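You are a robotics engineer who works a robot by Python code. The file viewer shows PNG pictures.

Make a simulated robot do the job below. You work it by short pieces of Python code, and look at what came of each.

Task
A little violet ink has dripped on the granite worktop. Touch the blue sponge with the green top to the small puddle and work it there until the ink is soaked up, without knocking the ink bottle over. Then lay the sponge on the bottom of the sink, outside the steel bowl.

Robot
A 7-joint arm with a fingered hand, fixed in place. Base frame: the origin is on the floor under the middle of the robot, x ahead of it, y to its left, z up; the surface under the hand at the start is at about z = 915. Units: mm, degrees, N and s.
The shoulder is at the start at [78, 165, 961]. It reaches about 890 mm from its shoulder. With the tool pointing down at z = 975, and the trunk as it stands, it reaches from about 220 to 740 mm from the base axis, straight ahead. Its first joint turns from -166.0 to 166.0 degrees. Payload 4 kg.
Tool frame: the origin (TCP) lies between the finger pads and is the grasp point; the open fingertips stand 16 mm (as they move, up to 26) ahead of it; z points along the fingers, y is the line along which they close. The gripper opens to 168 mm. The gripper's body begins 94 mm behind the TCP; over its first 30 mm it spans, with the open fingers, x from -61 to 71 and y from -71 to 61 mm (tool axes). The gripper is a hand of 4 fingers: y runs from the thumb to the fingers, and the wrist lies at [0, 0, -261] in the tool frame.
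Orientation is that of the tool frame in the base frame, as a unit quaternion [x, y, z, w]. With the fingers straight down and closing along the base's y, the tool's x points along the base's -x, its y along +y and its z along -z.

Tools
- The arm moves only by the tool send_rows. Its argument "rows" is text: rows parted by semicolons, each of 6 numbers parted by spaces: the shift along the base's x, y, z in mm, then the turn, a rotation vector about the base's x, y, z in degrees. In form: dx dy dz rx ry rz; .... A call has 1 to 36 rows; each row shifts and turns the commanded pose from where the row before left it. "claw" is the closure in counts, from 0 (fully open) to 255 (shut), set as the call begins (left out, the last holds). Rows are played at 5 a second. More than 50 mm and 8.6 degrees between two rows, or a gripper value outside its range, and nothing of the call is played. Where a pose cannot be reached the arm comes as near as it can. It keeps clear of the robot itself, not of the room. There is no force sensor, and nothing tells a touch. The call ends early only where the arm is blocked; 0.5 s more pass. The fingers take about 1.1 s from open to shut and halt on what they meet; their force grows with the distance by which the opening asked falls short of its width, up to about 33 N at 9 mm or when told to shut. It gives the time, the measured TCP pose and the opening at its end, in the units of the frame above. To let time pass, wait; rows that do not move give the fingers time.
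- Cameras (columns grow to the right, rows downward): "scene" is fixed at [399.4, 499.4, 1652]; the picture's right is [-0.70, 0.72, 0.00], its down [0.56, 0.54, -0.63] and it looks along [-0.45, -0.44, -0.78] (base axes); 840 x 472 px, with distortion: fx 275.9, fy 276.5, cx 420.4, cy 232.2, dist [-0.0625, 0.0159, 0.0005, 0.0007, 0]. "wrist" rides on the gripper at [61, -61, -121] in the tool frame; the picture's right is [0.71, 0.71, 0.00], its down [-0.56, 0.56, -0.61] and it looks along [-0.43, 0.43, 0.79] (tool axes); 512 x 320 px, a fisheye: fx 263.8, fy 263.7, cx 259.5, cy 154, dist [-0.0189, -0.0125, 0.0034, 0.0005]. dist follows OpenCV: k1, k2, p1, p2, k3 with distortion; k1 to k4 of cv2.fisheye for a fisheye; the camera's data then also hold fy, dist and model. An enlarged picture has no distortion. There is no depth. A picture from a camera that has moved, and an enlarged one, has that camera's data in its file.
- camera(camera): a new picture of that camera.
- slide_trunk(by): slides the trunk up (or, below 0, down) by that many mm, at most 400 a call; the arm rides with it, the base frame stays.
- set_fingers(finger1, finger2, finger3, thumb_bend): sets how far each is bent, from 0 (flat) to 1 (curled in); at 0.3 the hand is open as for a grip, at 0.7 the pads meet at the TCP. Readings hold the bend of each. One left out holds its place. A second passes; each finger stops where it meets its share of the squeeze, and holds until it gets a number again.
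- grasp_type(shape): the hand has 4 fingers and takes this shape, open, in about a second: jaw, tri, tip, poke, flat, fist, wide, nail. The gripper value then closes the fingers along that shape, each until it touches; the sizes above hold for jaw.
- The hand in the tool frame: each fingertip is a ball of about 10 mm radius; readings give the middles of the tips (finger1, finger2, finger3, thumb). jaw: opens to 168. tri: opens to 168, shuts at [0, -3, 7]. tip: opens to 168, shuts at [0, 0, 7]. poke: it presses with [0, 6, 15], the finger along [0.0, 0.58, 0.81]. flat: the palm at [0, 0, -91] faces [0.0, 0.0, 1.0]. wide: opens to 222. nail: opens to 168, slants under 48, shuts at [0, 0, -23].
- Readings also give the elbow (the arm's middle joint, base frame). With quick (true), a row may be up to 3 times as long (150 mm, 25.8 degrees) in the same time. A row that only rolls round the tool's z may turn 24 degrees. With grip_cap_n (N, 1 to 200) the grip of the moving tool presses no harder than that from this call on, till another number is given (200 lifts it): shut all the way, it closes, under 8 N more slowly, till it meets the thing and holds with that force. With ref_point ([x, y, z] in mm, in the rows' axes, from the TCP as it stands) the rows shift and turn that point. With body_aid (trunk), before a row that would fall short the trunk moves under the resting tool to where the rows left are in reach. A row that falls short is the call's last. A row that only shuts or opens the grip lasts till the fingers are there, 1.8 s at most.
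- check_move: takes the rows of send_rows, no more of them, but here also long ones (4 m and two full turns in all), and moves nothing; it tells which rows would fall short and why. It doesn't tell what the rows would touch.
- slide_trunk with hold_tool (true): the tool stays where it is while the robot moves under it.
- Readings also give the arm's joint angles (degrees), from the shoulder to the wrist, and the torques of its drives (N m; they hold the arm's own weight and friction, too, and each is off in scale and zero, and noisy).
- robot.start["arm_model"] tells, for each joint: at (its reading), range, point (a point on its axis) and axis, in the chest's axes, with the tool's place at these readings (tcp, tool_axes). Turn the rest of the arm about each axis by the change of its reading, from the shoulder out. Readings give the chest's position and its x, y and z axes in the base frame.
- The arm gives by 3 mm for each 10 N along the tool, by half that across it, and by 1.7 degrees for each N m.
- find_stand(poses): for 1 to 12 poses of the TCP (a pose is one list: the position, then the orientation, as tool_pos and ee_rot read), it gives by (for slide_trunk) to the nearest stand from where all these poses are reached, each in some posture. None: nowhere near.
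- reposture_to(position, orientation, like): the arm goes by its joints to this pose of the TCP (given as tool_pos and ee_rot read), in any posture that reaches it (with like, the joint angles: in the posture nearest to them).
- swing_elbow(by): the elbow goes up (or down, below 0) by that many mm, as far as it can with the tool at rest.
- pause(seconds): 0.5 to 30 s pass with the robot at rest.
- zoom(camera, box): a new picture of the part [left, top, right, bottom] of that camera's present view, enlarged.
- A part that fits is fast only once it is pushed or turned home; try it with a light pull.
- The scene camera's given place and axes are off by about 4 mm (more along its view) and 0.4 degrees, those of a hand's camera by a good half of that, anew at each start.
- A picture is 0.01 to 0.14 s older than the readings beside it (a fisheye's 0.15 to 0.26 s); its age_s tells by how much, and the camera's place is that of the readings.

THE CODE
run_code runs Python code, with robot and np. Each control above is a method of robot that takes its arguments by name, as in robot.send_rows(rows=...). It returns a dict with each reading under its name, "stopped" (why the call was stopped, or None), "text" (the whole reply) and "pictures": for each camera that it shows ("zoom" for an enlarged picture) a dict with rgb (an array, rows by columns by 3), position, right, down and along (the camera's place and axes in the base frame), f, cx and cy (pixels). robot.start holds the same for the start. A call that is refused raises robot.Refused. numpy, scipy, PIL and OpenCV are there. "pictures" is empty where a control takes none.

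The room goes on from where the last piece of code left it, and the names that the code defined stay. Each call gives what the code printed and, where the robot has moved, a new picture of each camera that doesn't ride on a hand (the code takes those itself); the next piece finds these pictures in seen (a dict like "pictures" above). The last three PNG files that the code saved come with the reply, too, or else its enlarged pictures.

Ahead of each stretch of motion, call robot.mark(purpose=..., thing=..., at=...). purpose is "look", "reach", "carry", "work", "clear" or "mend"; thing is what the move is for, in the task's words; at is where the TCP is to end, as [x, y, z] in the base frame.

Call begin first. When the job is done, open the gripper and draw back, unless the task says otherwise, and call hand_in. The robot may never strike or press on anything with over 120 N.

Request:
begin()

```text
The code runs in /workdir/runs/start0.
t: 0.0
tool_pos: [182.1, 433.7, 1146.2]
ee_rot: [0.001, 1.0, 0.0, 0.0]
opening: 167.9
shape: jaw
bend: [0.3, 0.3, 0.3, 0.3]
fingertips: [[93.1, -0.7, 5.9], [-0.5, 93.7, 6.8], [-93.3, -0.2, 6.9], [0.2, -93.2, 6.8]]
joint angles: [-83.9, 15.4, -4.0, 80.5, 0.0, 103.5, -21.6]
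joint torques: [-0.45, -0.04, -7.35, -5.51, 0.06, 0.14, 0.02]
elbow: [83.7, 180.4, 1304.7]
trunk travel left (down, up): [-525.0, 65.0]
chest position: [0.5, 0.1, 1041.4]
chest axes: [[1.0, -0.0002, 0.0], [0.0002, 1.0, -0.0002], [0.0, 0.0002, 1.0]]
at 0 s; pictures: scene
```

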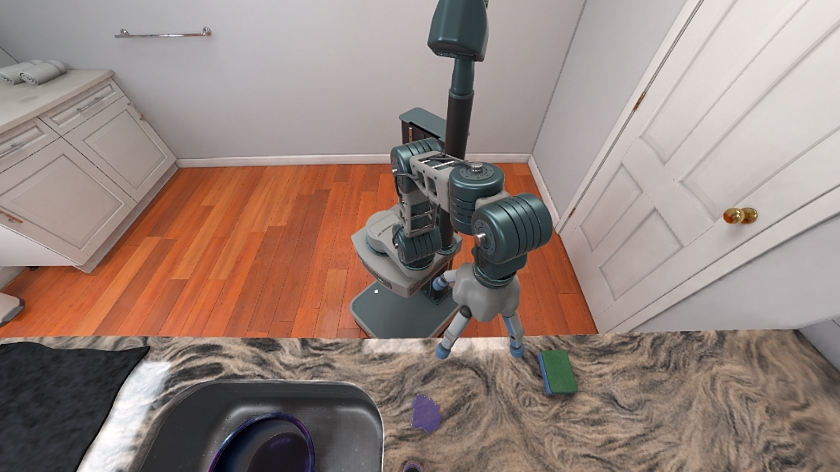

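```python
import numpy as np, cv2
from PIL import Image
print(robot.start.keys())
for k,v in robot.start.items():
    if k not in('pictures',): print(k, v)
s=robot.start['pictures']['scene']
print({k:v for k,v in s.items() if k!='rgb'})
w=robot.camera(camera='wrist')
print(w['text'])
wp=w['pictures']['wrist']
print({k:v for k,v in wp.items() if k!='rgb'})
Image.fromarray(wp['rgb']).resize((1024,640),Image.LANCZOS).save('w0.png')
z=robot.zoom(camera='scene',box=[380,310,640,472])
zp=z['pictures']['zoom'];print({k:v for k,v in zp.items() if k!='rgb'},zp['rgb'].shape)
Image.fromarray(zp['rgb']).save('z0.png')
z=robot.zoom(camera='scene',box=[110,310,410,472])
zp1=z['pictures']['zoom']
Image.fromarray(zp1['rgb']).save('z1.png')
```

```text
dict_keys(['stopped', 'text', 't', 'tool_pos', 'ee_rot', 'opening', 'shape', 'bend', 'fingertips', 'joint angles', 'joint torques', 'elbow', 'trunk travel left (down, up)', 'chest position', 'chest axes', 'pictures', 'arm_model'])
stopped None
text t: 0.0
tool_pos: [182.1, 433.7, 1146.2]
ee_rot: [0.001, 1.0, 0.0, 0.0]
opening: 167.9
shape: jaw
bend: [0.3, 0.3, 0.3, 0.3]
fingertips: [[93.1, -0.7, 5.9], [-0.5, 93.7, 6.8], [-93.3, -0.2, 6.9], [0.2, -93.2, 6.8]]
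joint angles: [-83.9, 15.4, -4.0, 80.5, 0.0, 103.5, -21.6]
joint torques: [-0.45, -0.04, -7.35, -5.51, 0.06, 0.14, 0.02]
elbow: [83.7, 180.4, 1304.7]
trunk travel left (down, up): [-525.0, 65.0]
chest position: [0.5, 0.1, 1041.4]
chest axes: [[1.0, -0.0002, 0.0], [0.0002, 1.0, -0.0002], [0.0, 0.0002, 1.0]]
t 0.0
tool_pos [182.1, 433.7, 1146.2]
ee_rot [0.001, 1.0, 0.0, 0.0]
opening 167.9
shape jaw
bend [0.3, 0.3, 0.3, 0.3]
fingertips [[93.1, -0.7, 5.9], [-0.5, 93.7, 6.8], [-93.3, -0.2, 6.9], [0.2, -93.2, 6.8]]
joint angles [-83.9, 15.4, -4.0, 80.5, 0.0, 103.5, -21.6]
joint torques [-0.45, -0.04, -7.35, -5.51, 0.06, 0.14, 0.02]
elbow [83.7, 180.4, 1304.7]
trunk travel left (down, up) [-525.0, 65.0]
chest position [0.5, 0.1, 1041.4]
chest axes [[1.0, -0.0002, 0.0], [0.0002, 1.0, -0.0002], [0.0, 0.0002, 1.0]]
arm_model {'at': [-83.87, 15.44, -3.97, 80.46, 0.0, 103.52, -21.57], 'range': [[-164.0, 164.0], [-135.0, 135.0], [-84.0, 118.0], [2.0, 147.0], [-84.0, 84.0], [-115.0, 115.0], [-172.0, 172.0]], 'point': [[60.0, -0.2, -159.7], [77.8, 164.9, -79.7], [77.8, 164.8, 0.1], [84.3, 181.3, 264.2], [156.8, 364.7, 348.6], [183.6, 432.4, 366.1], [183.6, 432.4, 296.1]], 'axis': [[0.0, 0.0002, -1.0], [0.0, 0.0002, -1.0], [-0.93, 0.3677, 0.0001], [-0.93, 0.3677, 0.0001], [0.0858, 0.2174, -0.9723], [-0.9299, 0.3677, 0.0001], [-0.0001, 0.0001, -1.0]], 'slides': [False, False, False, False, False, False, False], 'tcp': [183.6, 432.4, 105.3], 'tool_axes': [[-1.0, 0.0001, 0.0001], [0.0001, 1.0, 0.0001], [-0.0001, 0.0001, -1.0]]}
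{'position': array([ 399.4,  499.4, 1652. ]), 'right': array([-0.6968,  0.7173,  0.    ]), 'down': array([ 0.5593,  0.5434, -0.6261]), 'along': array([-0.449 , -0.4362, -0.7798]), 'f': 275.9, 'cx': 420.4, 'cy': 232.2, 'fy': 276.5, 'dist': array([-0.0625,  0.0159,  0.0005,  0.0007,  0.    ]), 'model': 'radial', 'age_s': 0.061}
taken
{'position': array([ 123.7,  373. , 1267.9]), 'right': array([-0.7071,  0.7071,  0.0011]), 'down': array([0.5588, 0.5579, 0.6136]), 'along': array([ 0.4332,  0.4345, -0.7896]), 'f': 263.8, 'cx': 259.5, 'cy': 154.0, 'fy': 263.7, 'dist': array([-0.0189, -0.0125,  0.0034,  0.0005]), 'model': 'fisheye', 'age_s': 0.187}
{'position': array([ 399.4,  499.4, 1652. ]), 'right': array([-0.6968,  0.7173,  0.    ]), 'down': array([ 0.5593,  0.5434, -0.6261]), 'along': array([-0.449 , -0.4362, -0.7798]), 'f': 746.7, 'cx': 162.5, 'cy': -211.4, 'age_s': 0.061} (475, 840, 3)
at 0 s; pictures: w0.png, z0.png, z1.png
```

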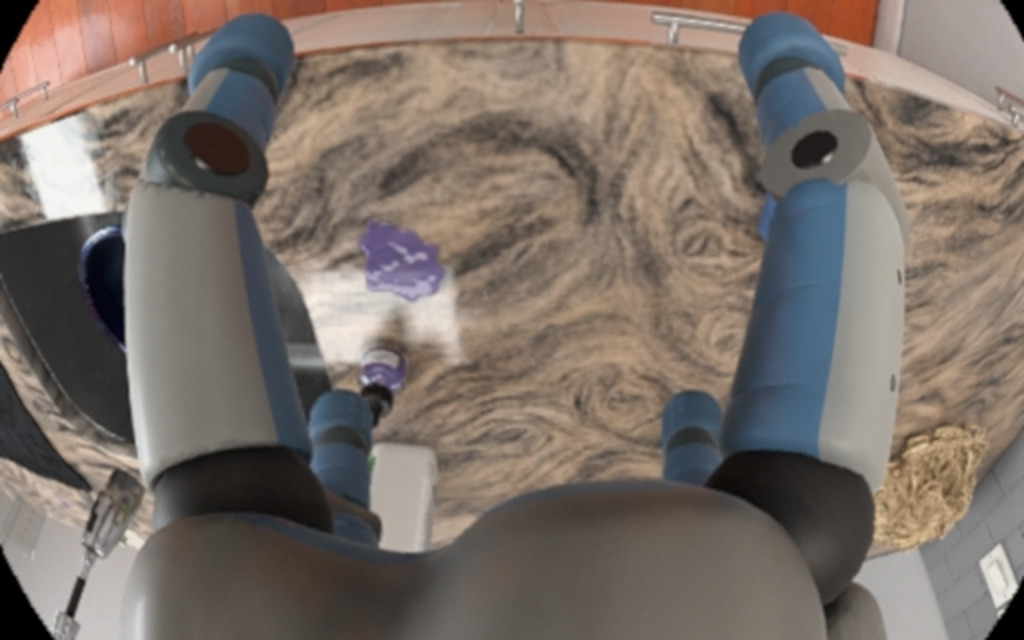

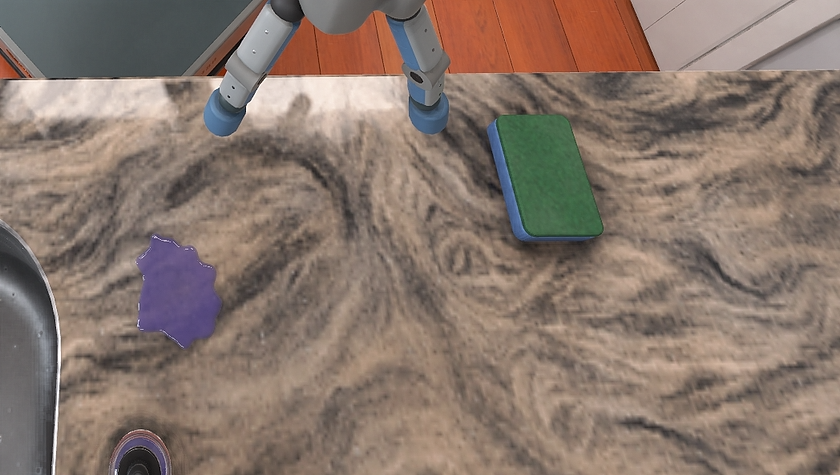

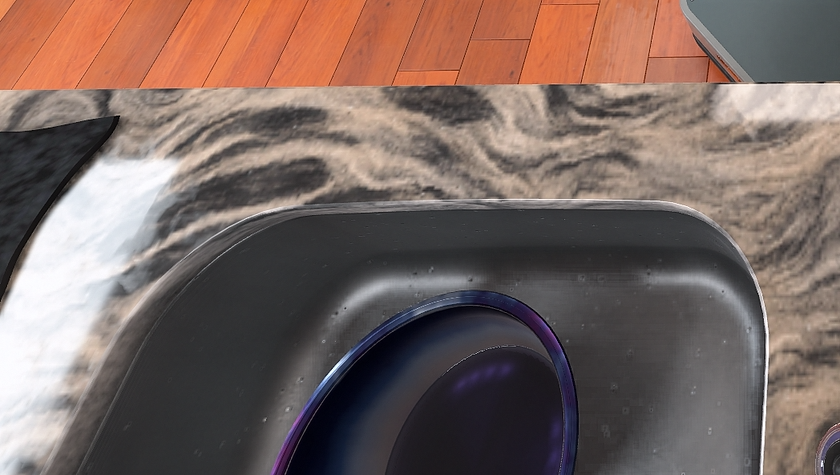

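```python
def ray(p,u,v):
    u=np.atleast_1d(np.asarray(u,float));v=np.atleast_1d(np.asarray(v,float))
    fx=p['f'];fy=p.get('fy',fx)
    K=np.array([[fx,0,p['cx']],[0,fy,p['cy']],[0,0,1.]])
    pts=np.stack([u,v],-1).reshape(-1,1,2)
    m=p.get('model')
    if m=='fisheye': n=cv2.fisheye.undistortPoints(pts,K,np.array(p['dist'],float)).reshape(-1,2)
    elif m=='radial': n=cv2.undistortPointsIter(pts,K,np.array(p['dist'],float),None,None,(3,100,1e-9)).reshape(-1,2)
    else: n=np.stack([(u-p['cx'])/fx,(v-p['cy'])/fy],-1)
    d=n[:,:1]*p['right']+n[:,1:]*p['down']+p['along']
    return d/np.linalg.norm(d,axis=1,keepdims=True)
def hit(p,u,v,z):
    d=ray(p,u,v);t=(z-p['position'][2])/d[:,2]
    return np.squeeze(p['position']+d*t[:,None])
def proj(p,P):
    P=np.asarray(P,float).reshape(-1,3)-p['position']
    x=P@p['right'];y=P@p['down'];z=P@p['along']
    fx=p['f'];fy=p.get('fy',fx);m=p.get('model')
    if m=='fisheye':
        r=np.hypot(x,y);th=np.arctan2(r,z);k=p['dist']
        td=th*(1+k[0]*th**2+k[1]*th**4+k[2]*th**6+k[3]*th**8)
        a=x/np.maximum(r,1e-9)*td;b=y/np.maximum(r,1e-9)*td
    else:
        a=x/z;b=y/z
        if m=='radial':
            k1,k2,p1,p2,k3=p['dist'];r2=a*a+b*b;q=1+k1*r2+k2*r2**2+k3*r2**3
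            a,b=a*q+2*p1*a*b+p2*(r2+2*a*a),b*q+p1*(r2+2*b*b)+2*p2*a*b
    return np.stack([a*fx+p['cx'],b*fy+p['cy']],-1)
def tri(obs):
    A=np.zeros((3,3));b=np.zeros(3);L=[]
    for p,u,v in obs:
        d=ray(p,u,v)[0];M=np.eye(3)-np.outer(d,d);A+=M;b+=M@p['position'];L.append((M,p['position']))
    X=np.linalg.solve(A,b)
    return X,[np.linalg.norm(M@(X-o)) for M,o in L]
print('edge',hit(zp,[0,400,839],[80,74,70],915))
print('sponge top',hit(zp,[497,567,605,525],[115,114,236,237],945))
print('puddle',hit(zp,[155,137,138,185,215,222,216,178],[236,260,328,348,332,305,268,292],915))
print('puddle w',hit(wp,np.array([372,360,368,412,438,444,440,400])/2,np.array([221,245,288,300,292,272,248,262])/2,915))
print('sink',hit(zp1,[300,660,760,765,60],[200,200,290,470,440],915))
# counter frame
E=hit(zp,[0,839],[80,70],915); eu=(E[1]-E[0]);eu/=np.linalg.norm(eu); print(eu,np.degrees(np.arctan2(eu[1],eu[0])))
```

```text
edge [[ 342.48266144  225.76763113  915.        ]
 [  69.00948437  499.14292937  915.        ]
 [-231.4950224   803.01451422  915.        ]]
sponge top [[ 52.66362297 581.71967287 945.        ]
 [  8.01130734 626.46026325 945.        ]
 [ 76.90969875 691.90137477 945.        ]
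 [123.26824074 645.19697165 945.        ]]
puddle [[331.19327036 424.21834075 915.        ]
 [354.17148399 425.61523939 915.        ]
 [386.17375816 459.20570013 915.        ]
 [369.30891366 494.97940047 915.        ]
 [345.13225396 505.17718098 915.        ]
 [327.85997767 497.43099564 915.        ]
 [312.19007471 476.99253707 915.        ]
 [346.41788194 465.69354538 915.        ]]
puddle w [[337.43618366 425.92216793 915.        ]
 [362.16364718 431.62039385 915.        ]
 [392.49008778 461.51267356 915.        ]
 [375.42844965 496.79411561 915.        ]
 [353.10617398 507.39600473 915.        ]
 [334.13284321 497.98626574 915.        ]
 [318.93898086 480.86748977 915.        ]
 [351.98380679 465.7457404  915.        ]]
sink [[665.66585519  40.53045758 915.        ]
 [438.05294544 274.83978617 915.        ]
 [419.13265438 391.7686912  915.        ]
 [489.8618231  480.28616514 915.        ]
 [854.93250202  80.21068067 915.        ]]
[-0.70509593  0.70911193  0.        ] 134.83729428561543
at 0 s; pictures: none, as the robot has not moved
```

```python
S2=np.sqrt(.5)
EA=np.array([-S2,S2,0]);EB=np.array([S2,S2,0]);EZ=np.array([0,0,1.])
def W(a,b,z): return a*EA+b*EB+z*EZ
def C(P):
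    P=np.asarray(P,float); return np.stack([P@EA,P@EB,P@EZ],-1)
np.set_printoptions(precision=1,suppress=True)
def top(p,a0,a1,b0,b1,z,sc=1.5,grid=50,name=None):
    A,B=np.meshgrid(np.arange(a0,a1,1/sc),np.arange(b0,b1,1/sc))
    P=A[...,None]*EA+B[...,None]*EB+z*EZ
    uv=proj(p,P).reshape(A.shape+(2,)).astype(np.float32)
    im=cv2.remap(np.ascontiguousarray(p['rgb']),uv[...,0],uv[...,1],cv2.INTER_CUBIC)
    if grid:
        ov=im.copy()
        for a in range(int(np.ceil(a0/grid))*grid,int(a1),grid):
            x=int((a-a0)*sc);cv2.line(ov,(x,0),(x,im.shape[0]),(0,255,255),1);cv2.putText(im,str(a),(x+2,12),0,.4,(255,255,0),1)
        for b in range(int(np.ceil(b0/grid))*grid,int(b1),grid):
            y=int((b-b0)*sc);cv2.line(ov,(0,y),(im.shape[1],y),(0,255,255),1);cv2.putText(im,str(b),(2,y-2),0,.4,(255,255,0),1)
        im=cv2.addWeighted(im,.75,ov,.25,0)
    if name: Image.fromarray(im).save(name)
    return im
s=robot.camera(camera='scene')['pictures']['scene']
top(wp,-500,600,350,1100,915,1.1,name='tw.png')
zs=robot.zoom(camera='scene',box=[510,340,610,405])['pictures']['zoom']
Image.fromarray(zs['rgb']).save('zs.png')
zb=robot.zoom(camera='scene',box=[360,385,500,472])['pictures']['zoom']
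Image.fromarray(zb['rgb']).save('zb.png')
print(C(s['position']),C(wp['position']),C(robot.start['tool_pos']))
```

```text
[  70.7  635.5 1652. ] [ 176.3  351.2 1267.9] [ 177.9  435.4 1146.2]
at 0 s; pictures: tw.png, zs.png, zb.png
```

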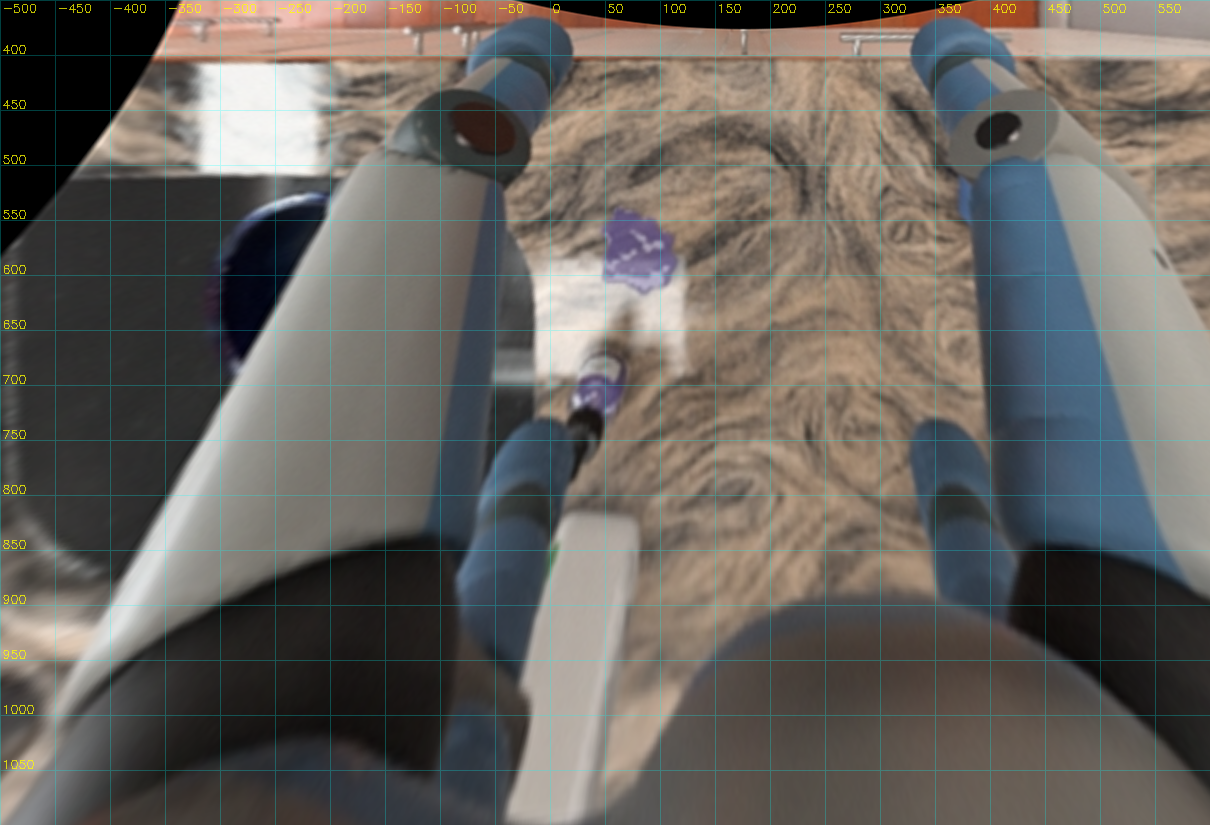

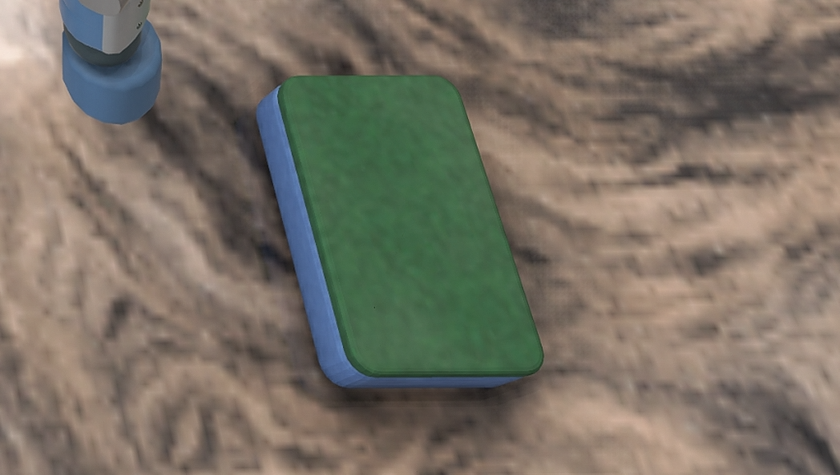

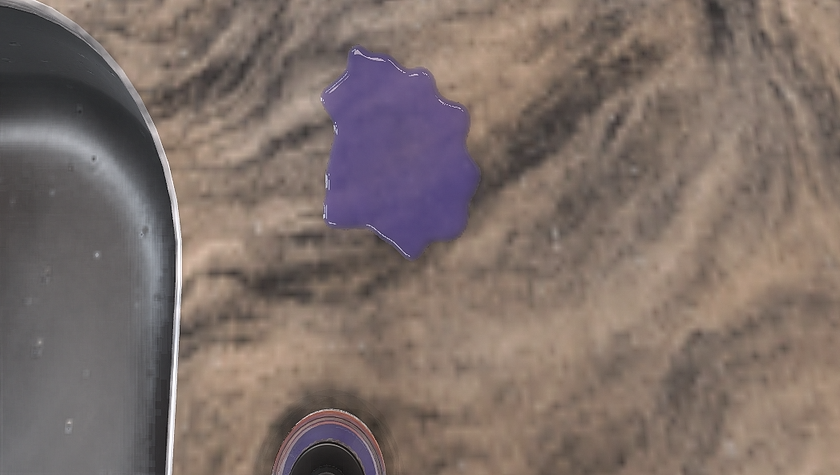

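```python
print('sponge top corners')
for z in (940,945,950):
    print(z,C(hit(zs,[370,290,335,450,500,540],[76,130,305,375,230,345],z)))
print('sponge bottom',C(hit(zs,[257,285,319,340,400,480],[115,235,360,386,388,388],915)))
print('puddle',C(hit(zb,[355,322,325,412,458,481,468,426],[47,97,221,259,238,180,112,72],915)))
print('puddle w',C(hit(wp,np.array([372,360,368,412,438,444,440,400])/2,np.array([221,245,288,300,292,272,248,262])/2,915)))
for z in (915,950,970,1000): print('bottle',z,C(hit(zb,[330,274,385,330,292,365],[409,472,472,441,472,472],z)))
print('sink rim',C(hit(zp1,[300,500,660,720,760,767,765,60,150,220],[200,199,200,225,290,350,470,440,290,225],915)))
for z in (915,800,750,700): print('fillet',z,C(hit(zp1,[600,600,600,745,700],[210,275,300,400,400],z)))
top(s,-600,250,380,720,915,1.4,name='ts.png')
zz=robot.zoom(camera='wrist',box=[130,130,270,300])['pictures']['zoom']
Image.fromarray(zz['rgb']).save('zw.png')
zz2=robot.zoom(camera='wrist',box=[0,80,150,320])['pictures']['zoom']
Image.fromarray(zz2['rgb']).save('zw2.png')
```

```text
sponge top corners
940 [[408.9 447.4 940. ]
 [374.2 465.4 940. ]
 [372.9 521.1 940. ]
 [404.8 542.2 940. ]
 [437.7 498.9 940. ]
 [438.3 533.9 940. ]]
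945 [[406.6 448.7 945. ]
 [372.  466.6 945. ]
 [370.8 521.9 945. ]
 [402.5 542.9 945. ]
 [435.1 499.8 945. ]
 [435.7 534.6 945. ]]
950 [[404.2 450.  950. ]
 [369.9 467.7 950. ]
 [368.7 522.7 950. ]
 [400.1 543.5 950. ]
 [432.6 500.8 950. ]
 [433.1 535.4 950. ]]
sponge bottom [[374.  454.  915. ]
 [372.5 494.6 915. ]
 [372.7 533.8 915. ]
 [377.5 541.6 915. ]
 [398.  542.5 915. ]
 [425.5 542.9 915. ]]
puddle [[ 65.1 532.6 915. ]
 [ 50.  552.  915. ]
 [ 51.6 597.6 915. ]
 [ 88.8 611.3 915. ]
 [108.8 604.4 915. ]
 [120.  584.  915. ]
 [115.8 558.7 915. ]
 [ 97.5 543.  915. ]]
puddle w [[ 62.6 539.8 915. ]
 [ 49.1 561.3 915. ]
 [ 48.8 603.9 915. ]
 [ 85.8 616.8 915. ]
 [109.1 608.5 915. ]
 [115.9 588.4 915. ]
 [114.5 565.5 915. ]
 [ 80.4 578.2 915. ]]
bottle 915 [[ 54.  659.4 915. ]
 [ 32.  678.  915. ]
 [ 75.9 678.6 915. ]
 [ 54.1 669.1 915. ]
 [ 39.1 678.1 915. ]
 [ 68.  678.5 915. ]]
bottle 950 [[ 54.8 658.2 950. ]
 [ 33.8 676.  950. ]
 [ 75.6 676.6 950. ]
 [ 54.9 667.5 950. ]
 [ 40.6 676.1 950. ]
 [ 68.1 676.5 950. ]]
bottle 970 [[ 55.3 657.6 970. ]
 [ 34.9 674.8 970. ]
 [ 75.5 675.4 970. ]
 [ 55.3 666.6 970. ]
 [ 41.4 674.9 970. ]
 [ 68.2 675.3 970. ]]
bottle 1000 [[  56.   656.6 1000. ]
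 [  36.4  673.1 1000. ]
 [  75.3  673.7 1000. ]
 [  56.   665.2 1000. ]
 [  42.7  673.2 1000. ]
 [  68.3  673.6 1000. ]]
sink rim [[-442.   499.4  915. ]
 [-260.8  501.2  915. ]
 [-115.4  504.1  915. ]
 [ -58.7  524.7  915. ]
 [ -19.3  573.4  915. ]
 [ -10.5  614.1  915. ]
 [  -6.8  686.   915. ]
 [-547.8  661.2  915. ]
 [-536.9  565.9  915. ]
 [-503.8  518.3  915. ]]
fillet 915 [[-168.1  511.3  915. ]
 [-157.4  560.7  915. ]
 [-153.6  578.5  915. ]
 [ -25.5  645.2  915. ]
 [ -60.9  644.7  915. ]]
fillet 800 [[-205.4  492.   800. ]
 [-193.   549.   800. ]
 [-188.6  569.5  800. ]
 [ -40.5  646.7  800. ]
 [ -81.4  646.1  800. ]]
fillet 750 [[-221.6  483.5  750. ]
 [-208.5  543.9  750. ]
 [-203.8  565.7  750. ]
 [ -47.   647.4  750. ]
 [ -90.3  646.8  750. ]]
fillet 700 [[-237.8  475.1  700. ]
 [-224.   538.9  700. ]
 [-219.   561.8  700. ]
 [ -53.6  648.   700. ]
 [ -99.3  647.4  700. ]]
at 0 s; pictures: ts.png, zw.png, zw2.png
```

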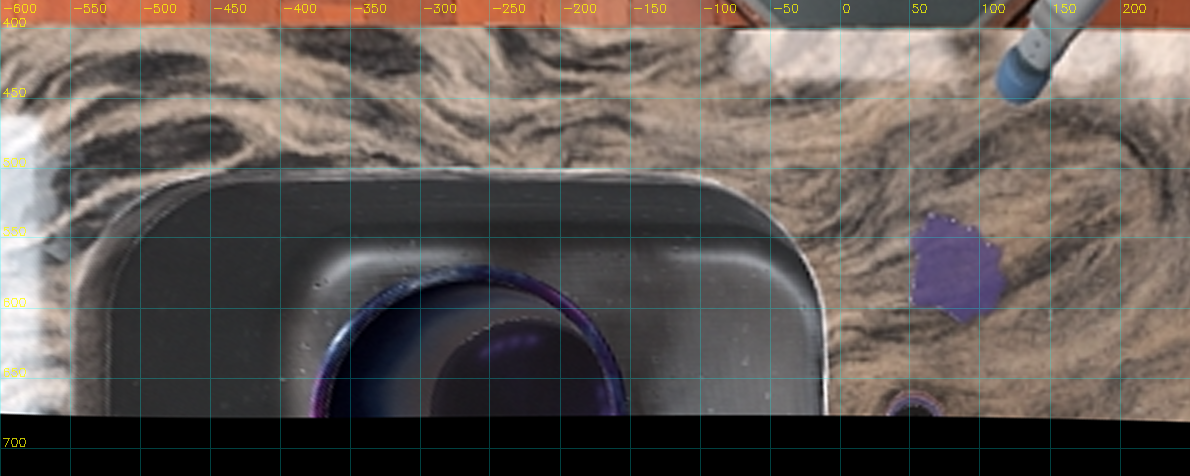

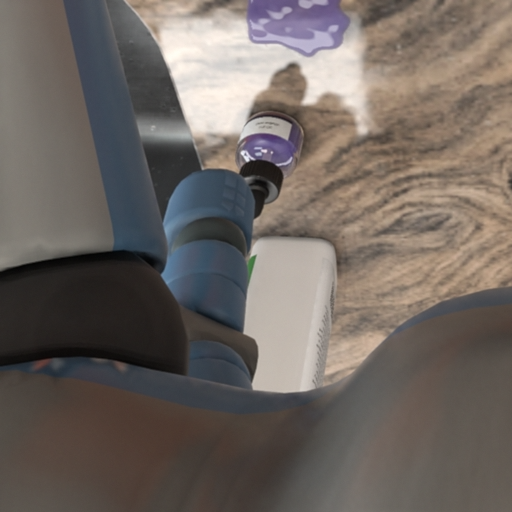

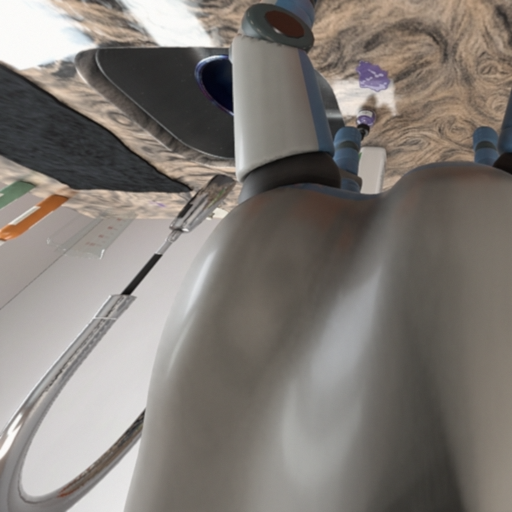

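```python
from scipy.spatial.transform import Rotation as R
cmd=C(robot.start['tool_pos']).copy()
def mkrows(pts,yaw=0,vmax=40,n=None,start=None,ease=True):
    P=np.array([cmd if start is None else start]+[np.array(p,float) for p in pts])
    d=np.r_[0,np.cumsum(np.linalg.norm(np.diff(P,axis=0),axis=1))];L=d[-1]
    if n is None: n=int(max(np.ceil(L/vmax*1.35),np.ceil(abs(yaw)/8*1.35),2))
    w=np.minimum(1,np.minimum(np.arange(n)+.7,n-np.arange(n)-.4)/max(1,n*.25)) if ease else np.ones(n)
    sfr=np.r_[0,np.cumsum(w)]/w.sum()
    Q=np.stack([np.interp(sfr*L,d,P[:,i]) for i in range(3)],-1)
    rows=[np.r_[W(*dq),0,0,yaw*ds] for dq,ds in zip(np.diff(Q,axis=0),np.diff(sfr))]
    return rows,P[-1]
def txt(rows): return '; '.join(' '.join('%.2f'%x for x in r) for r in rows)
def show(r):
    print('t',r['t'],'stopped',r['stopped'],'tcp(a,b,z)',C(r['tool_pos']),'cmd',cmd,'rot',r['ee_rot'],'open',r['opening'])
    for k in('bend','fingertips','joint angles','joint torques','elbow','chest position'): print(' ',k,r[k])
def send(rows,end,**k):
    global cmd,last
    last=robot.send_rows(rows=txt(rows),**k); cmd=np.array(end,float); show(last); return last
def bez(ctrl,n=30):
    ctrl=np.array(ctrl,float);out=[]
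    for t in np.linspace(0,1,n)[1:]:
        q=ctrl.copy()
        while len(q)>1:q=q[:-1]*(1-t)+q[1:]*t
        out.append(q[0])
    return out
q1=(R.from_euler('z',45,degrees=True)*R.from_quat([0,1,0,0])).as_quat()
print(robot.find_stand(poses=[list(W(404,497,948))+list(q1),list(W(84,572,945))+list(q1),list(W(-100,650,740))+list(q1),list(W(-100,650,1020))+list(q1)])['text'])
rows,end=mkrows(bez([cmd,[390,495,1130],[403,498,1020]]),yaw=45)
print(robot.check_move(rows=txt(rows))['text'])
robot.mark(purpose='reach',thing='blue sponge with the green top',at=list(W(403,498,949)))
r=send(rows,end,claw=55)
w1=robot.camera(camera='wrist')['pictures']['wrist']
Image.fromarray(w1['rgb']).resize((1024,640),Image.LANCZOS).save('w1.png')
top(w1,320,490,410,580,943,5,grid=10,name='t1.png');
```

```text
by: 0.0
every row is in reach
fingertips at the last pose, as now bent (base frame): [[3.0, 570.0, 1013.0], [3.0, 702.0, 1013.0], [134.0, 702.0, 1013.0], [134.0, 570.0, 1013.0]]
t 2.5 stopped None tcp(a,b,z) [ 399.4  496.8 1019. ] cmd [ 403.  498. 1020.] rot [-0.383, 0.924, 0.0, 0.0] open 131.6
  bend [0.39, 0.39, 0.39, 0.39]
  fingertips [[75.0, -0.2, 7.2], [0.5, 75.0, 7.0], [-75.2, -0.1, 6.4], [0.6, -74.5, 7.2]]
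  joint angles [-86.3, -4.2, 36.4, 50.8, 2.8, 92.8, -47.4]
  joint torques [0.11, -0.24, -16.15, -5.75, -0.1, 0.03, 0.06]
  elbow [69.5, 351.2, 1231.5]
  chest position [0.4, -0.0, 1041.4]
at 2 s; pictures: scene, w1.png, t1.png
```

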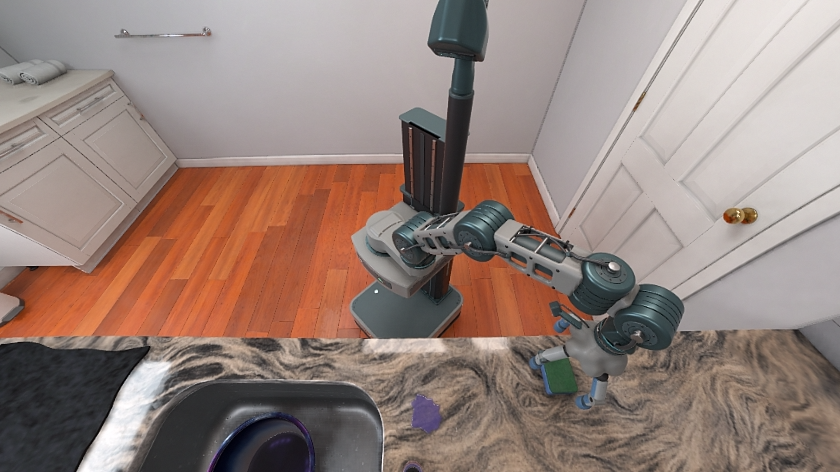

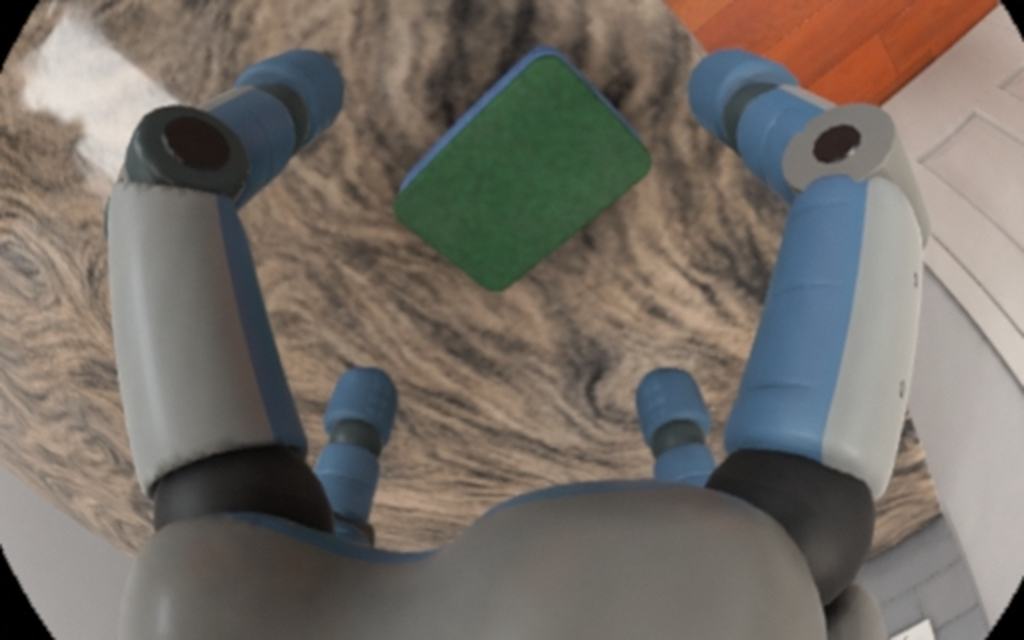

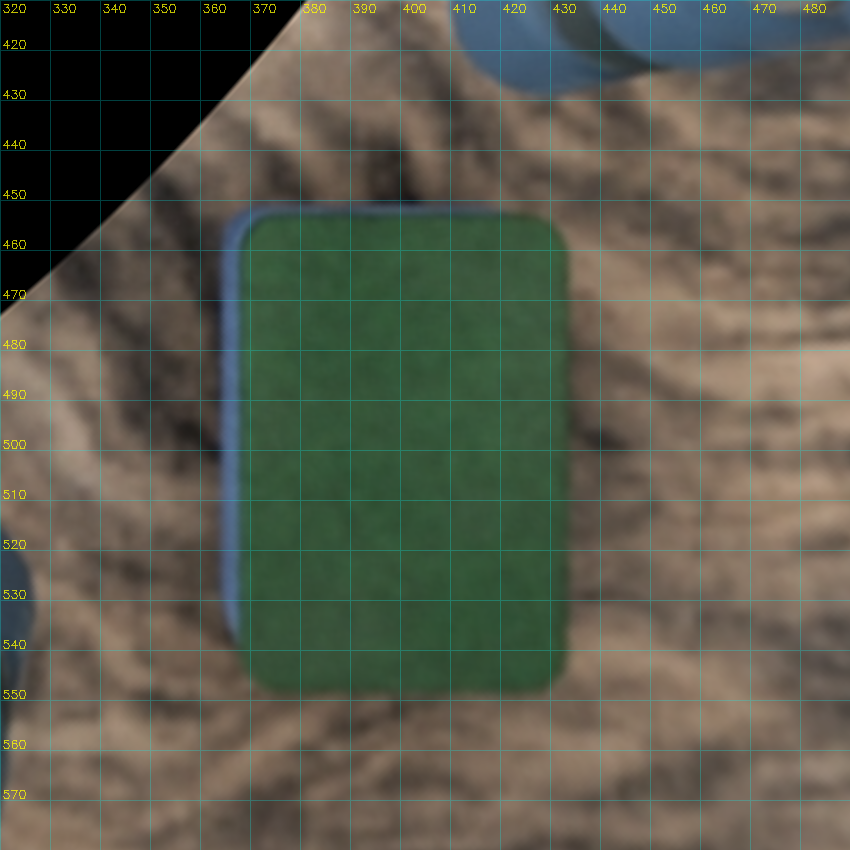

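```python
print(C(w1['position']),C(w1['position'])-C(r['tool_pos']))
def g(im):
    x=cv2.cvtColor(im,cv2.COLOR_RGB2GRAY).astype(np.float32)
    return cv2.GaussianBlur(x,(0,0),1.5)-cv2.GaussianBlur(x,(0,0),10)
def match(p,q,box,z,m=15):
    a0,a1,b0,b1=box
    T=g(top(p,a0,a1,b0,b1,z,2,0));I=g(top(q,a0-m,a1+m,b0-m,b1+m,z,2,0))
    res=cv2.matchTemplate(I,T,cv2.TM_CCOEFF_NORMED);_,mx,_,l=cv2.minMaxLoc(res)
    return round(mx,2),l[0]/2-m,l[1]/2-m
for z in (905,910,915,920,925):
    print(z,'w0-w1',match(wp,w1,(290,350,570,640),z),match(wp,w1,(290,345,640,720),z),'s-w1',match(zp,w1,(300,360,570,640),z),match(zp,w1,(380,460,560,630),z),match(zp,w1,(445,500,470,560),z),'s-w0',match(zp,wp,(130,250,450,600),z))
top(w1,100,650,380,850,915,1.6,name='t1.png');
zz=robot.zoom(camera='scene',box=[500,270,700,420])['pictures']['zoom']
Image.fromarray(zz['rgb']).save('zh.png')
```

```text
[ 337.4  438.1 1139.3] [-61.9 -58.7 120.3]
905 w0-w1 (0.38, -6.5, -0.5) (0.22, 13.0, -6.0) s-w1 (0.47, -6.0, 13.0) (0.89, -4.5, 12.0) (0.79, -3.0, 9.0) s-w0 (0.87, -3.5, 11.5)
910 w0-w1 (0.44, -4.0, -0.5) (0.2, 14.5, -6.0) s-w1 (0.52, -4.5, 9.0) (0.92, -3.5, 8.5) (0.85, -3.0, 6.5) s-w0 (0.89, -3.0, 8.5)
915 w0-w1 (0.44, -1.5, -0.5) (0.18, 15.0, -7.5) s-w1 (0.56, -2.5, 5.0) (0.95, -2.5, 4.5) (0.9, -3.5, 4.0) s-w0 (0.91, -2.5, 5.0)
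920 w0-w1 (0.47, 0.5, -0.5) (0.15, -14.5, 15.0) s-w1 (0.58, -1.0, 1.0) (0.94, -2.0, 0.5) (0.91, -3.5, 1.5) s-w0 (0.92, -2.0, 2.0)
925 w0-w1 (0.48, 3.0, -1.0) (0.14, -12.0, 11.0) s-w1 (0.58, 0.5, -3.0) (0.9, -1.5, -3.5) (0.89, -4.0, -1.0) s-w0 (0.92, -2.0, -1.0)
at 2 s; pictures: t1.png, zh.png
```

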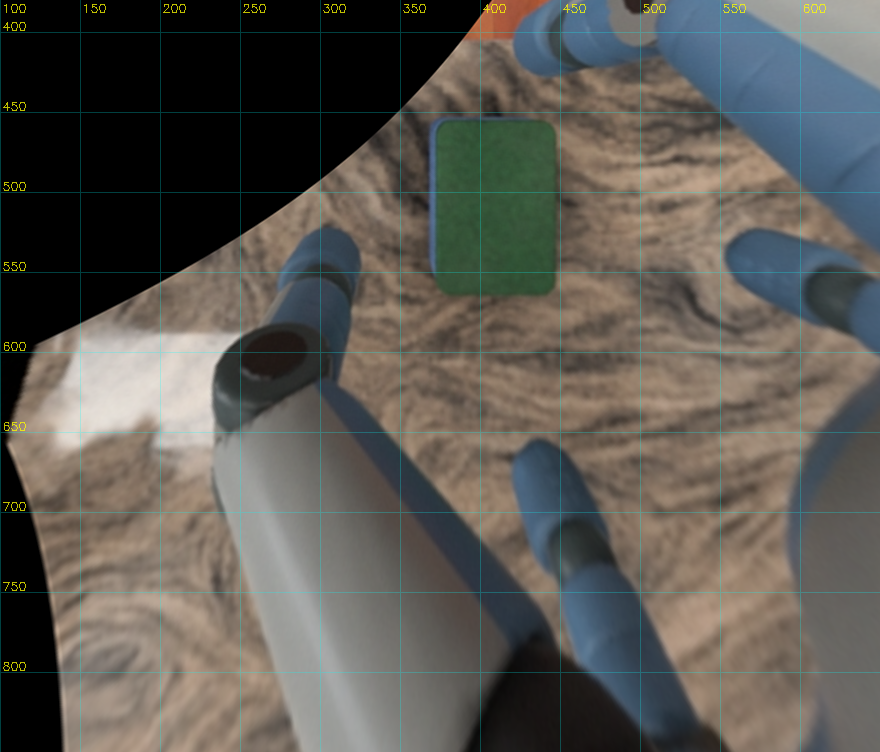

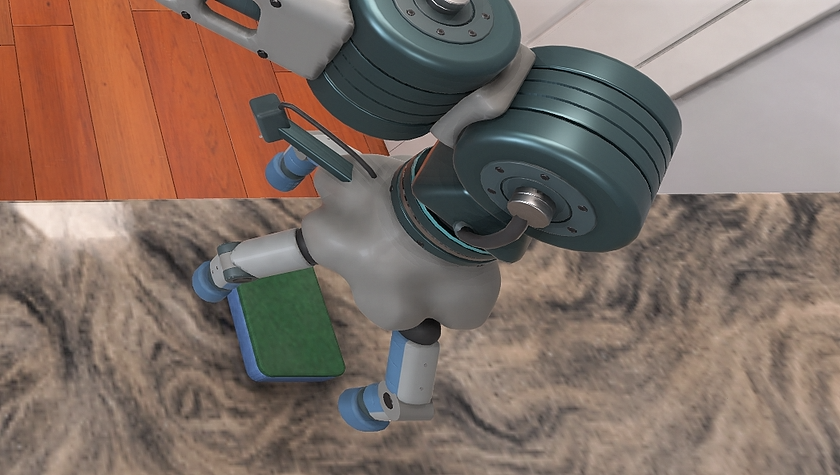

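```python
rows,end=mkrows([[403.5,499.7,942.5]],n=5)
r=send(rows,end)
r=send([np.zeros(6)],end,claw=255,grip_cap_n=14)
w2=robot.camera(camera='wrist')['pictures']['wrist']
Image.fromarray(w2['rgb']).resize((1024,640),Image.LANCZOS).save('w2.png')
zz=robot.zoom(camera='scene',box=[510,330,630,410])['pictures']['zoom']
Image.fromarray(zz['rgb']).save('zh.png')
```

```text
t 3.9 stopped None tcp(a,b,z) [400.5 502.3 941. ] cmd [403.5 499.7 942.5] rot [-0.382, 0.924, 0.0, -0.002] open 131.6
  bend [0.39, 0.39, 0.39, 0.39]
  fingertips [[75.0, -0.2, 7.2], [0.5, 75.0, 7.0], [-75.2, -0.1, 6.4], [0.6, -74.5, 7.2]]
  joint angles [-88.6, -0.3, 36.3, 66.6, -0.9, 77.0, -45.2]
  joint torques [-0.56, -0.55, -16.52, -6.02, 0.05, 0.03, 0.02]
  elbow [66.6, 350.0, 1227.9]
  chest position [0.5, 0.2, 1041.5]
t 7.0 stopped None tcp(a,b,z) [400.6 502.  941.5] cmd [403.5 499.7 942.5] rot [-0.382, 0.924, 0.0, -0.002] open 60.3
  bend [0.51, 0.55, 0.51, 0.59]
  fingertips [[49.8, -0.1, 6.9], [-0.3, 39.9, 6.8], [-49.8, 0.4, 7.6], [0.2, -33.6, 7.4]]
  joint angles [-88.6, -0.3, 36.3, 66.7, -0.9, 77.1, -45.2]
  joint torques [-0.31, -0.27, -15.75, -5.88, 0.08, 0.03, -0.01]
  elbow [68.2, 349.5, 1231.4]
  chest position [0.5, 0.2, 1041.5]
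at 7 s; pictures: scene, w2.png, zh.png
```

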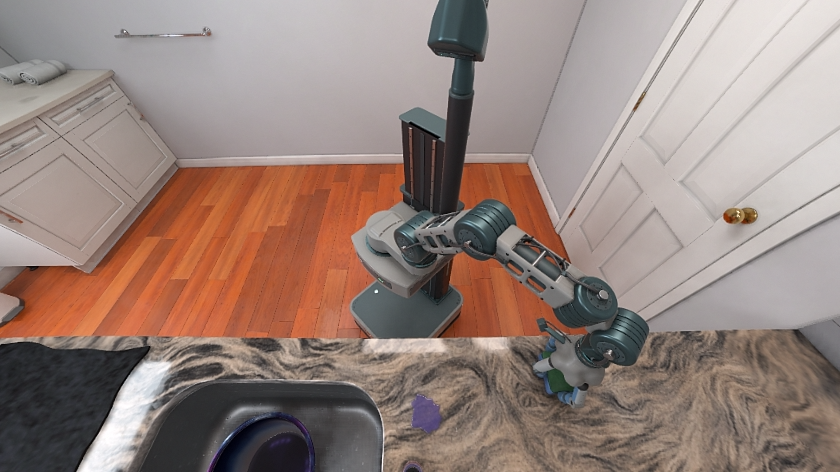

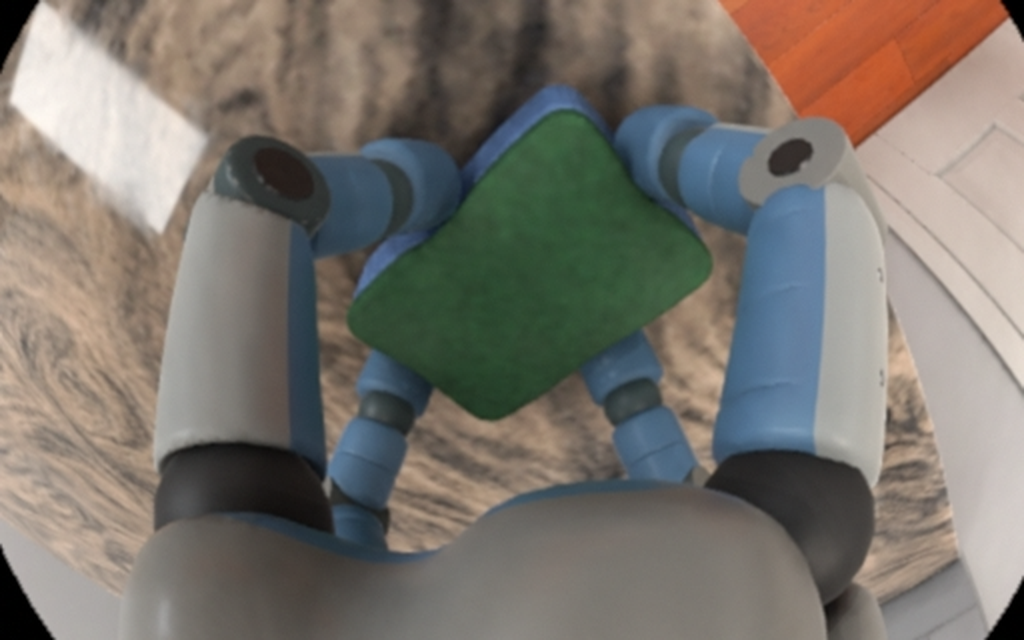

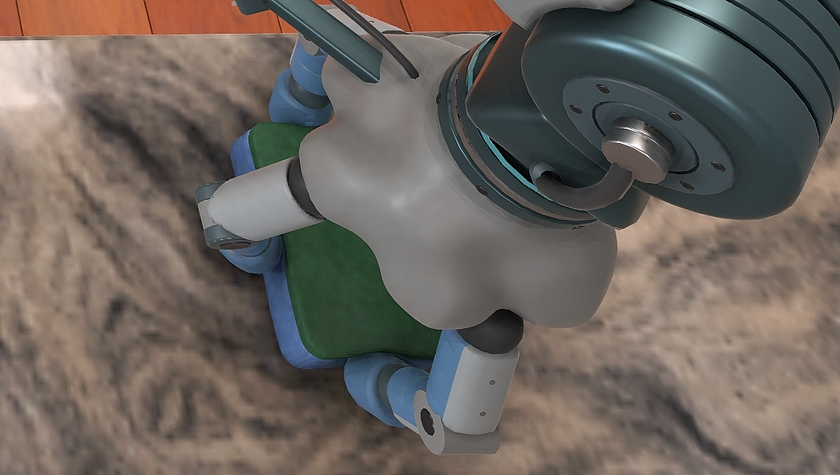

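```python
T=C(r['tool_pos'])
def hitp(p,u,v,ax,val):
    d=C(ray(p,u,v));o=C(p['position']);t=(val-o[ax])/d[:,ax];return o+d*t[:,None]
print('finger1 knuckle disc',hitp(w2,[790/2],[157/2],0,T[0]-11)-T)
print('thumb knuckle disc',hitp(w2,[285/2],[173/2],1,T[1]-11)-T)
for z in (960,970,980): print(z,C(hit(zz,[427,470,498,198,205],[422,455,450,190,235],z))-T)
# bottle from first wrist picture
for nm,(u,v) in dict(basefront=(384,344),shoulder=(383,378),cap=(377,398),top=(368,425)).items():
    print(nm,C(hit(wp,u/2,v/2,918)),hitp(wp,[u/2],[v/2],1,684))
```

```text
finger1 knuckle disc [[-11.  -74.2  46.2]]
thumb knuckle disc [[-66.3 -11.   40.6]]
960 [[  4.   63.8  18.5]
 [ 16.6  74.8  18.5]
 [ 28.1  73.3  18.5]
 [-62.6 -20.9  18.5]
 [-64.4  -3.5  18.5]]
970 [[ -0.8  64.8  28.5]
 [ 11.6  75.6  28.5]
 [ 22.9  74.2  28.5]
 [-66.4 -18.7  28.5]
 [-68.2  -1.5  28.5]]
980 [[ -5.7  65.8  38.5]
 [  6.6  76.5  38.5]
 [ 17.7  75.1  38.5]
 [-70.3 -16.4  38.5]
 [-72.1   0.4  38.5]]
basefront [ 53.8 664.5 918. ] [[ 46.2 684.  896.3]]
shoulder [ 45.  708.9 918. ] [[ 54.1 684.  942.3]]
cap [ 33.3 738.2 918. ] [[ 53.3 684.  967. ]]
top [ 14.3 782.4 918. ] [[ 51.3 684.  997.8]]
at 7 s; pictures: none, as the robot has not moved
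```

```python
rows,end=mkrows(bez([cmd,[403,500,1030],[250,540,1010],[95,566,1000],[87,567,968]]))
robot.mark(purpose='carry',thing='blue sponge to the ink puddle',at=list(W(86,567,940)))
r=send(rows,end)
w3=robot.camera(camera='wrist')['pictures']['wrist']
Image.fromarray(w3['rgb']).resize((1024,640),Image.LANCZOS).save('w3.png')
zz=robot.zoom(camera='scene',box=[340,360,520,472])['pictures']['zoom']
Image.fromarray(zz['rgb']).save('zh.png')
top(w3,-550,250,450,1000,918,1.3,name='t1.png');
```

```text
t 10.2 stopped None tcp(a,b,z) [ 86.  567.  967.7] cmd [ 87. 567. 968.] rot [-0.382, 0.924, 0.0, -0.002] open 38.6
  bend [0.58, 0.64, 0.59, 0.64]
  fingertips [[34.0, 0.7, 5.6], [1.1, 22.2, 5.7], [-33.6, -0.3, 4.8], [0.4, -20.2, 4.9]]
  joint angles [-63.8, 7.6, 13.0, 96.3, -0.6, 70.9, -78.3]
  joint torques [0.13, -0.41, -11.4, -5.95, 0.18, -0.01, -0.06]
  elbow [184.5, 226.6, 1286.2]
  chest position [0.5, 0.1, 1041.7]
at 10 s; pictures: scene, w3.png, zh.png, t1.png
```

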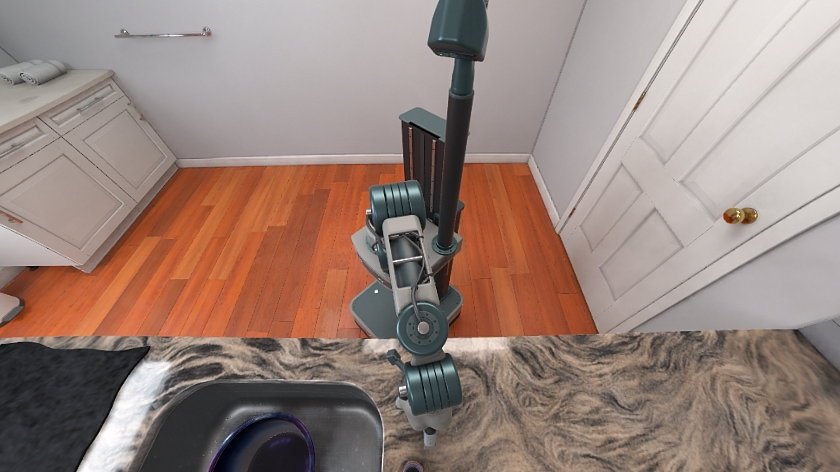

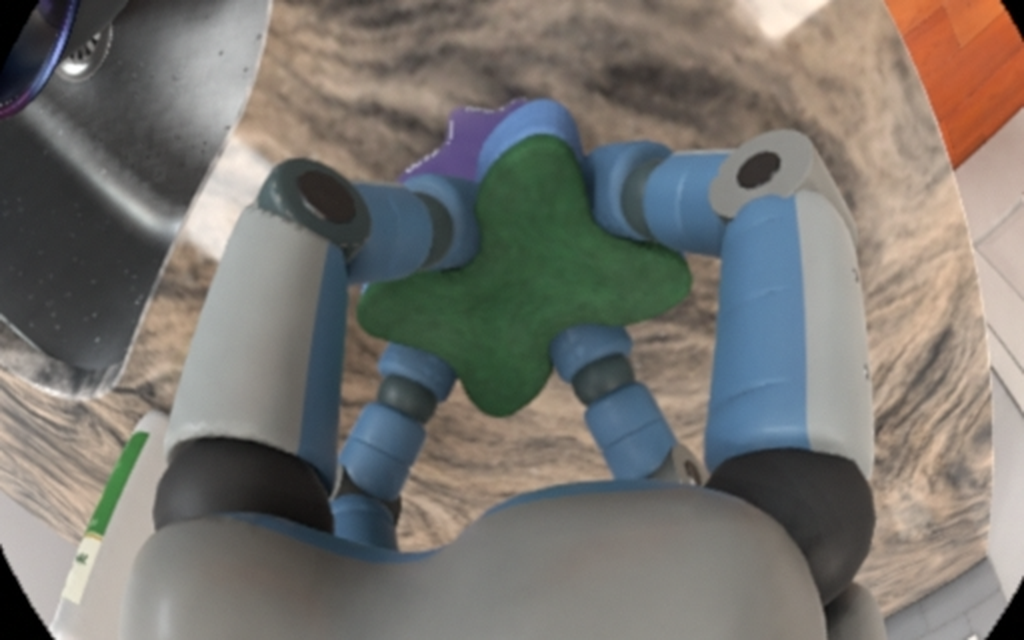

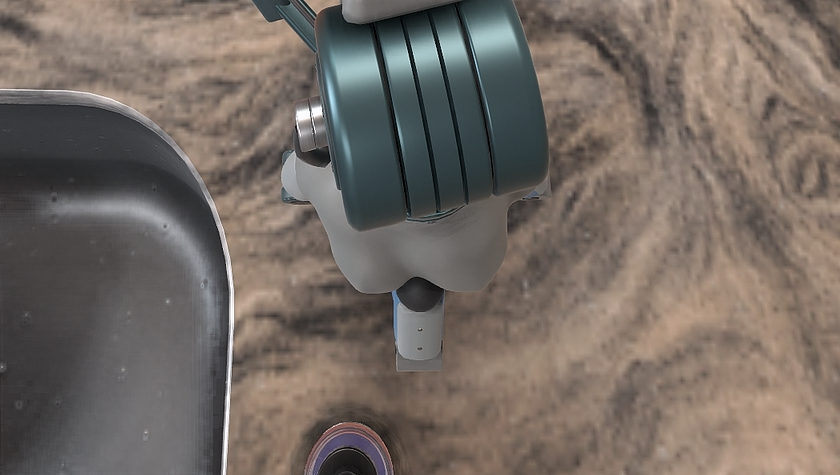

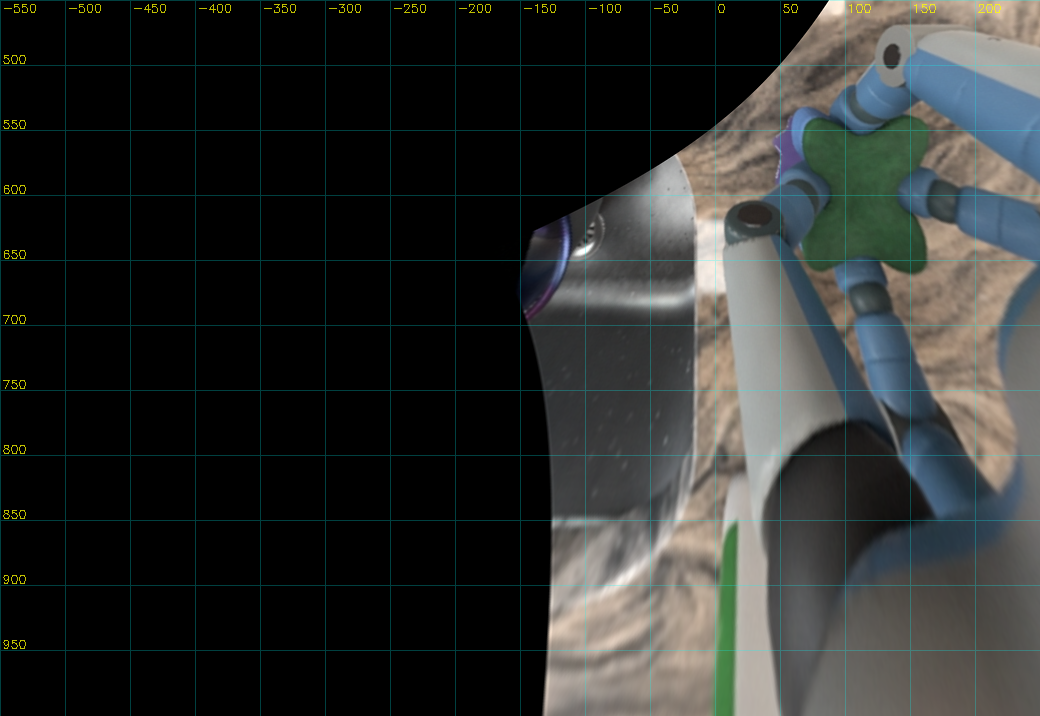

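```python
robot.mark(purpose='work',thing='soak up the ink puddle with the sponge',at=list(W(84,572,939)))
rows,end=mkrows([[85,572,939.5]],n=5)
r=send(rows,end,grip_cap_n=6)
w4=robot.camera(camera='wrist')['pictures']['wrist']
Image.fromarray(w4['rgb']).resize((1024,640),Image.LANCZOS).save('w4.png')
zz=robot.zoom(camera='scene',box=[340,360,520,472])['pictures']['zoom']
Image.fromarray(zz['rgb']).save('zh.png')
```

```text
t 11.7 stopped None tcp(a,b,z) [ 83.9 571.6 940.5] cmd [ 85.  572.  939.5] rot [-0.382, 0.924, 0.001, -0.002] open 38.3
  bend [0.56, 0.62, 0.56, 0.64]
  fingertips [[38.5, -0.1, 6.5], [-0.3, 24.2, 7.4], [-39.5, 0.0, 5.6], [-0.2, -21.9, 6.1]]
  joint angles [-63.3, 7.3, 15.1, 98.9, -0.5, 66.1, -78.6]
  joint torques [0.49, 0.3, -10.68, -4.9, 0.14, -0.08, 0.0]
  elbow [193.2, 232.5, 1285.4]
  chest position [0.3, -0.1, 1041.7]
at 12 s; pictures: scene, w4.png, zh.png
```

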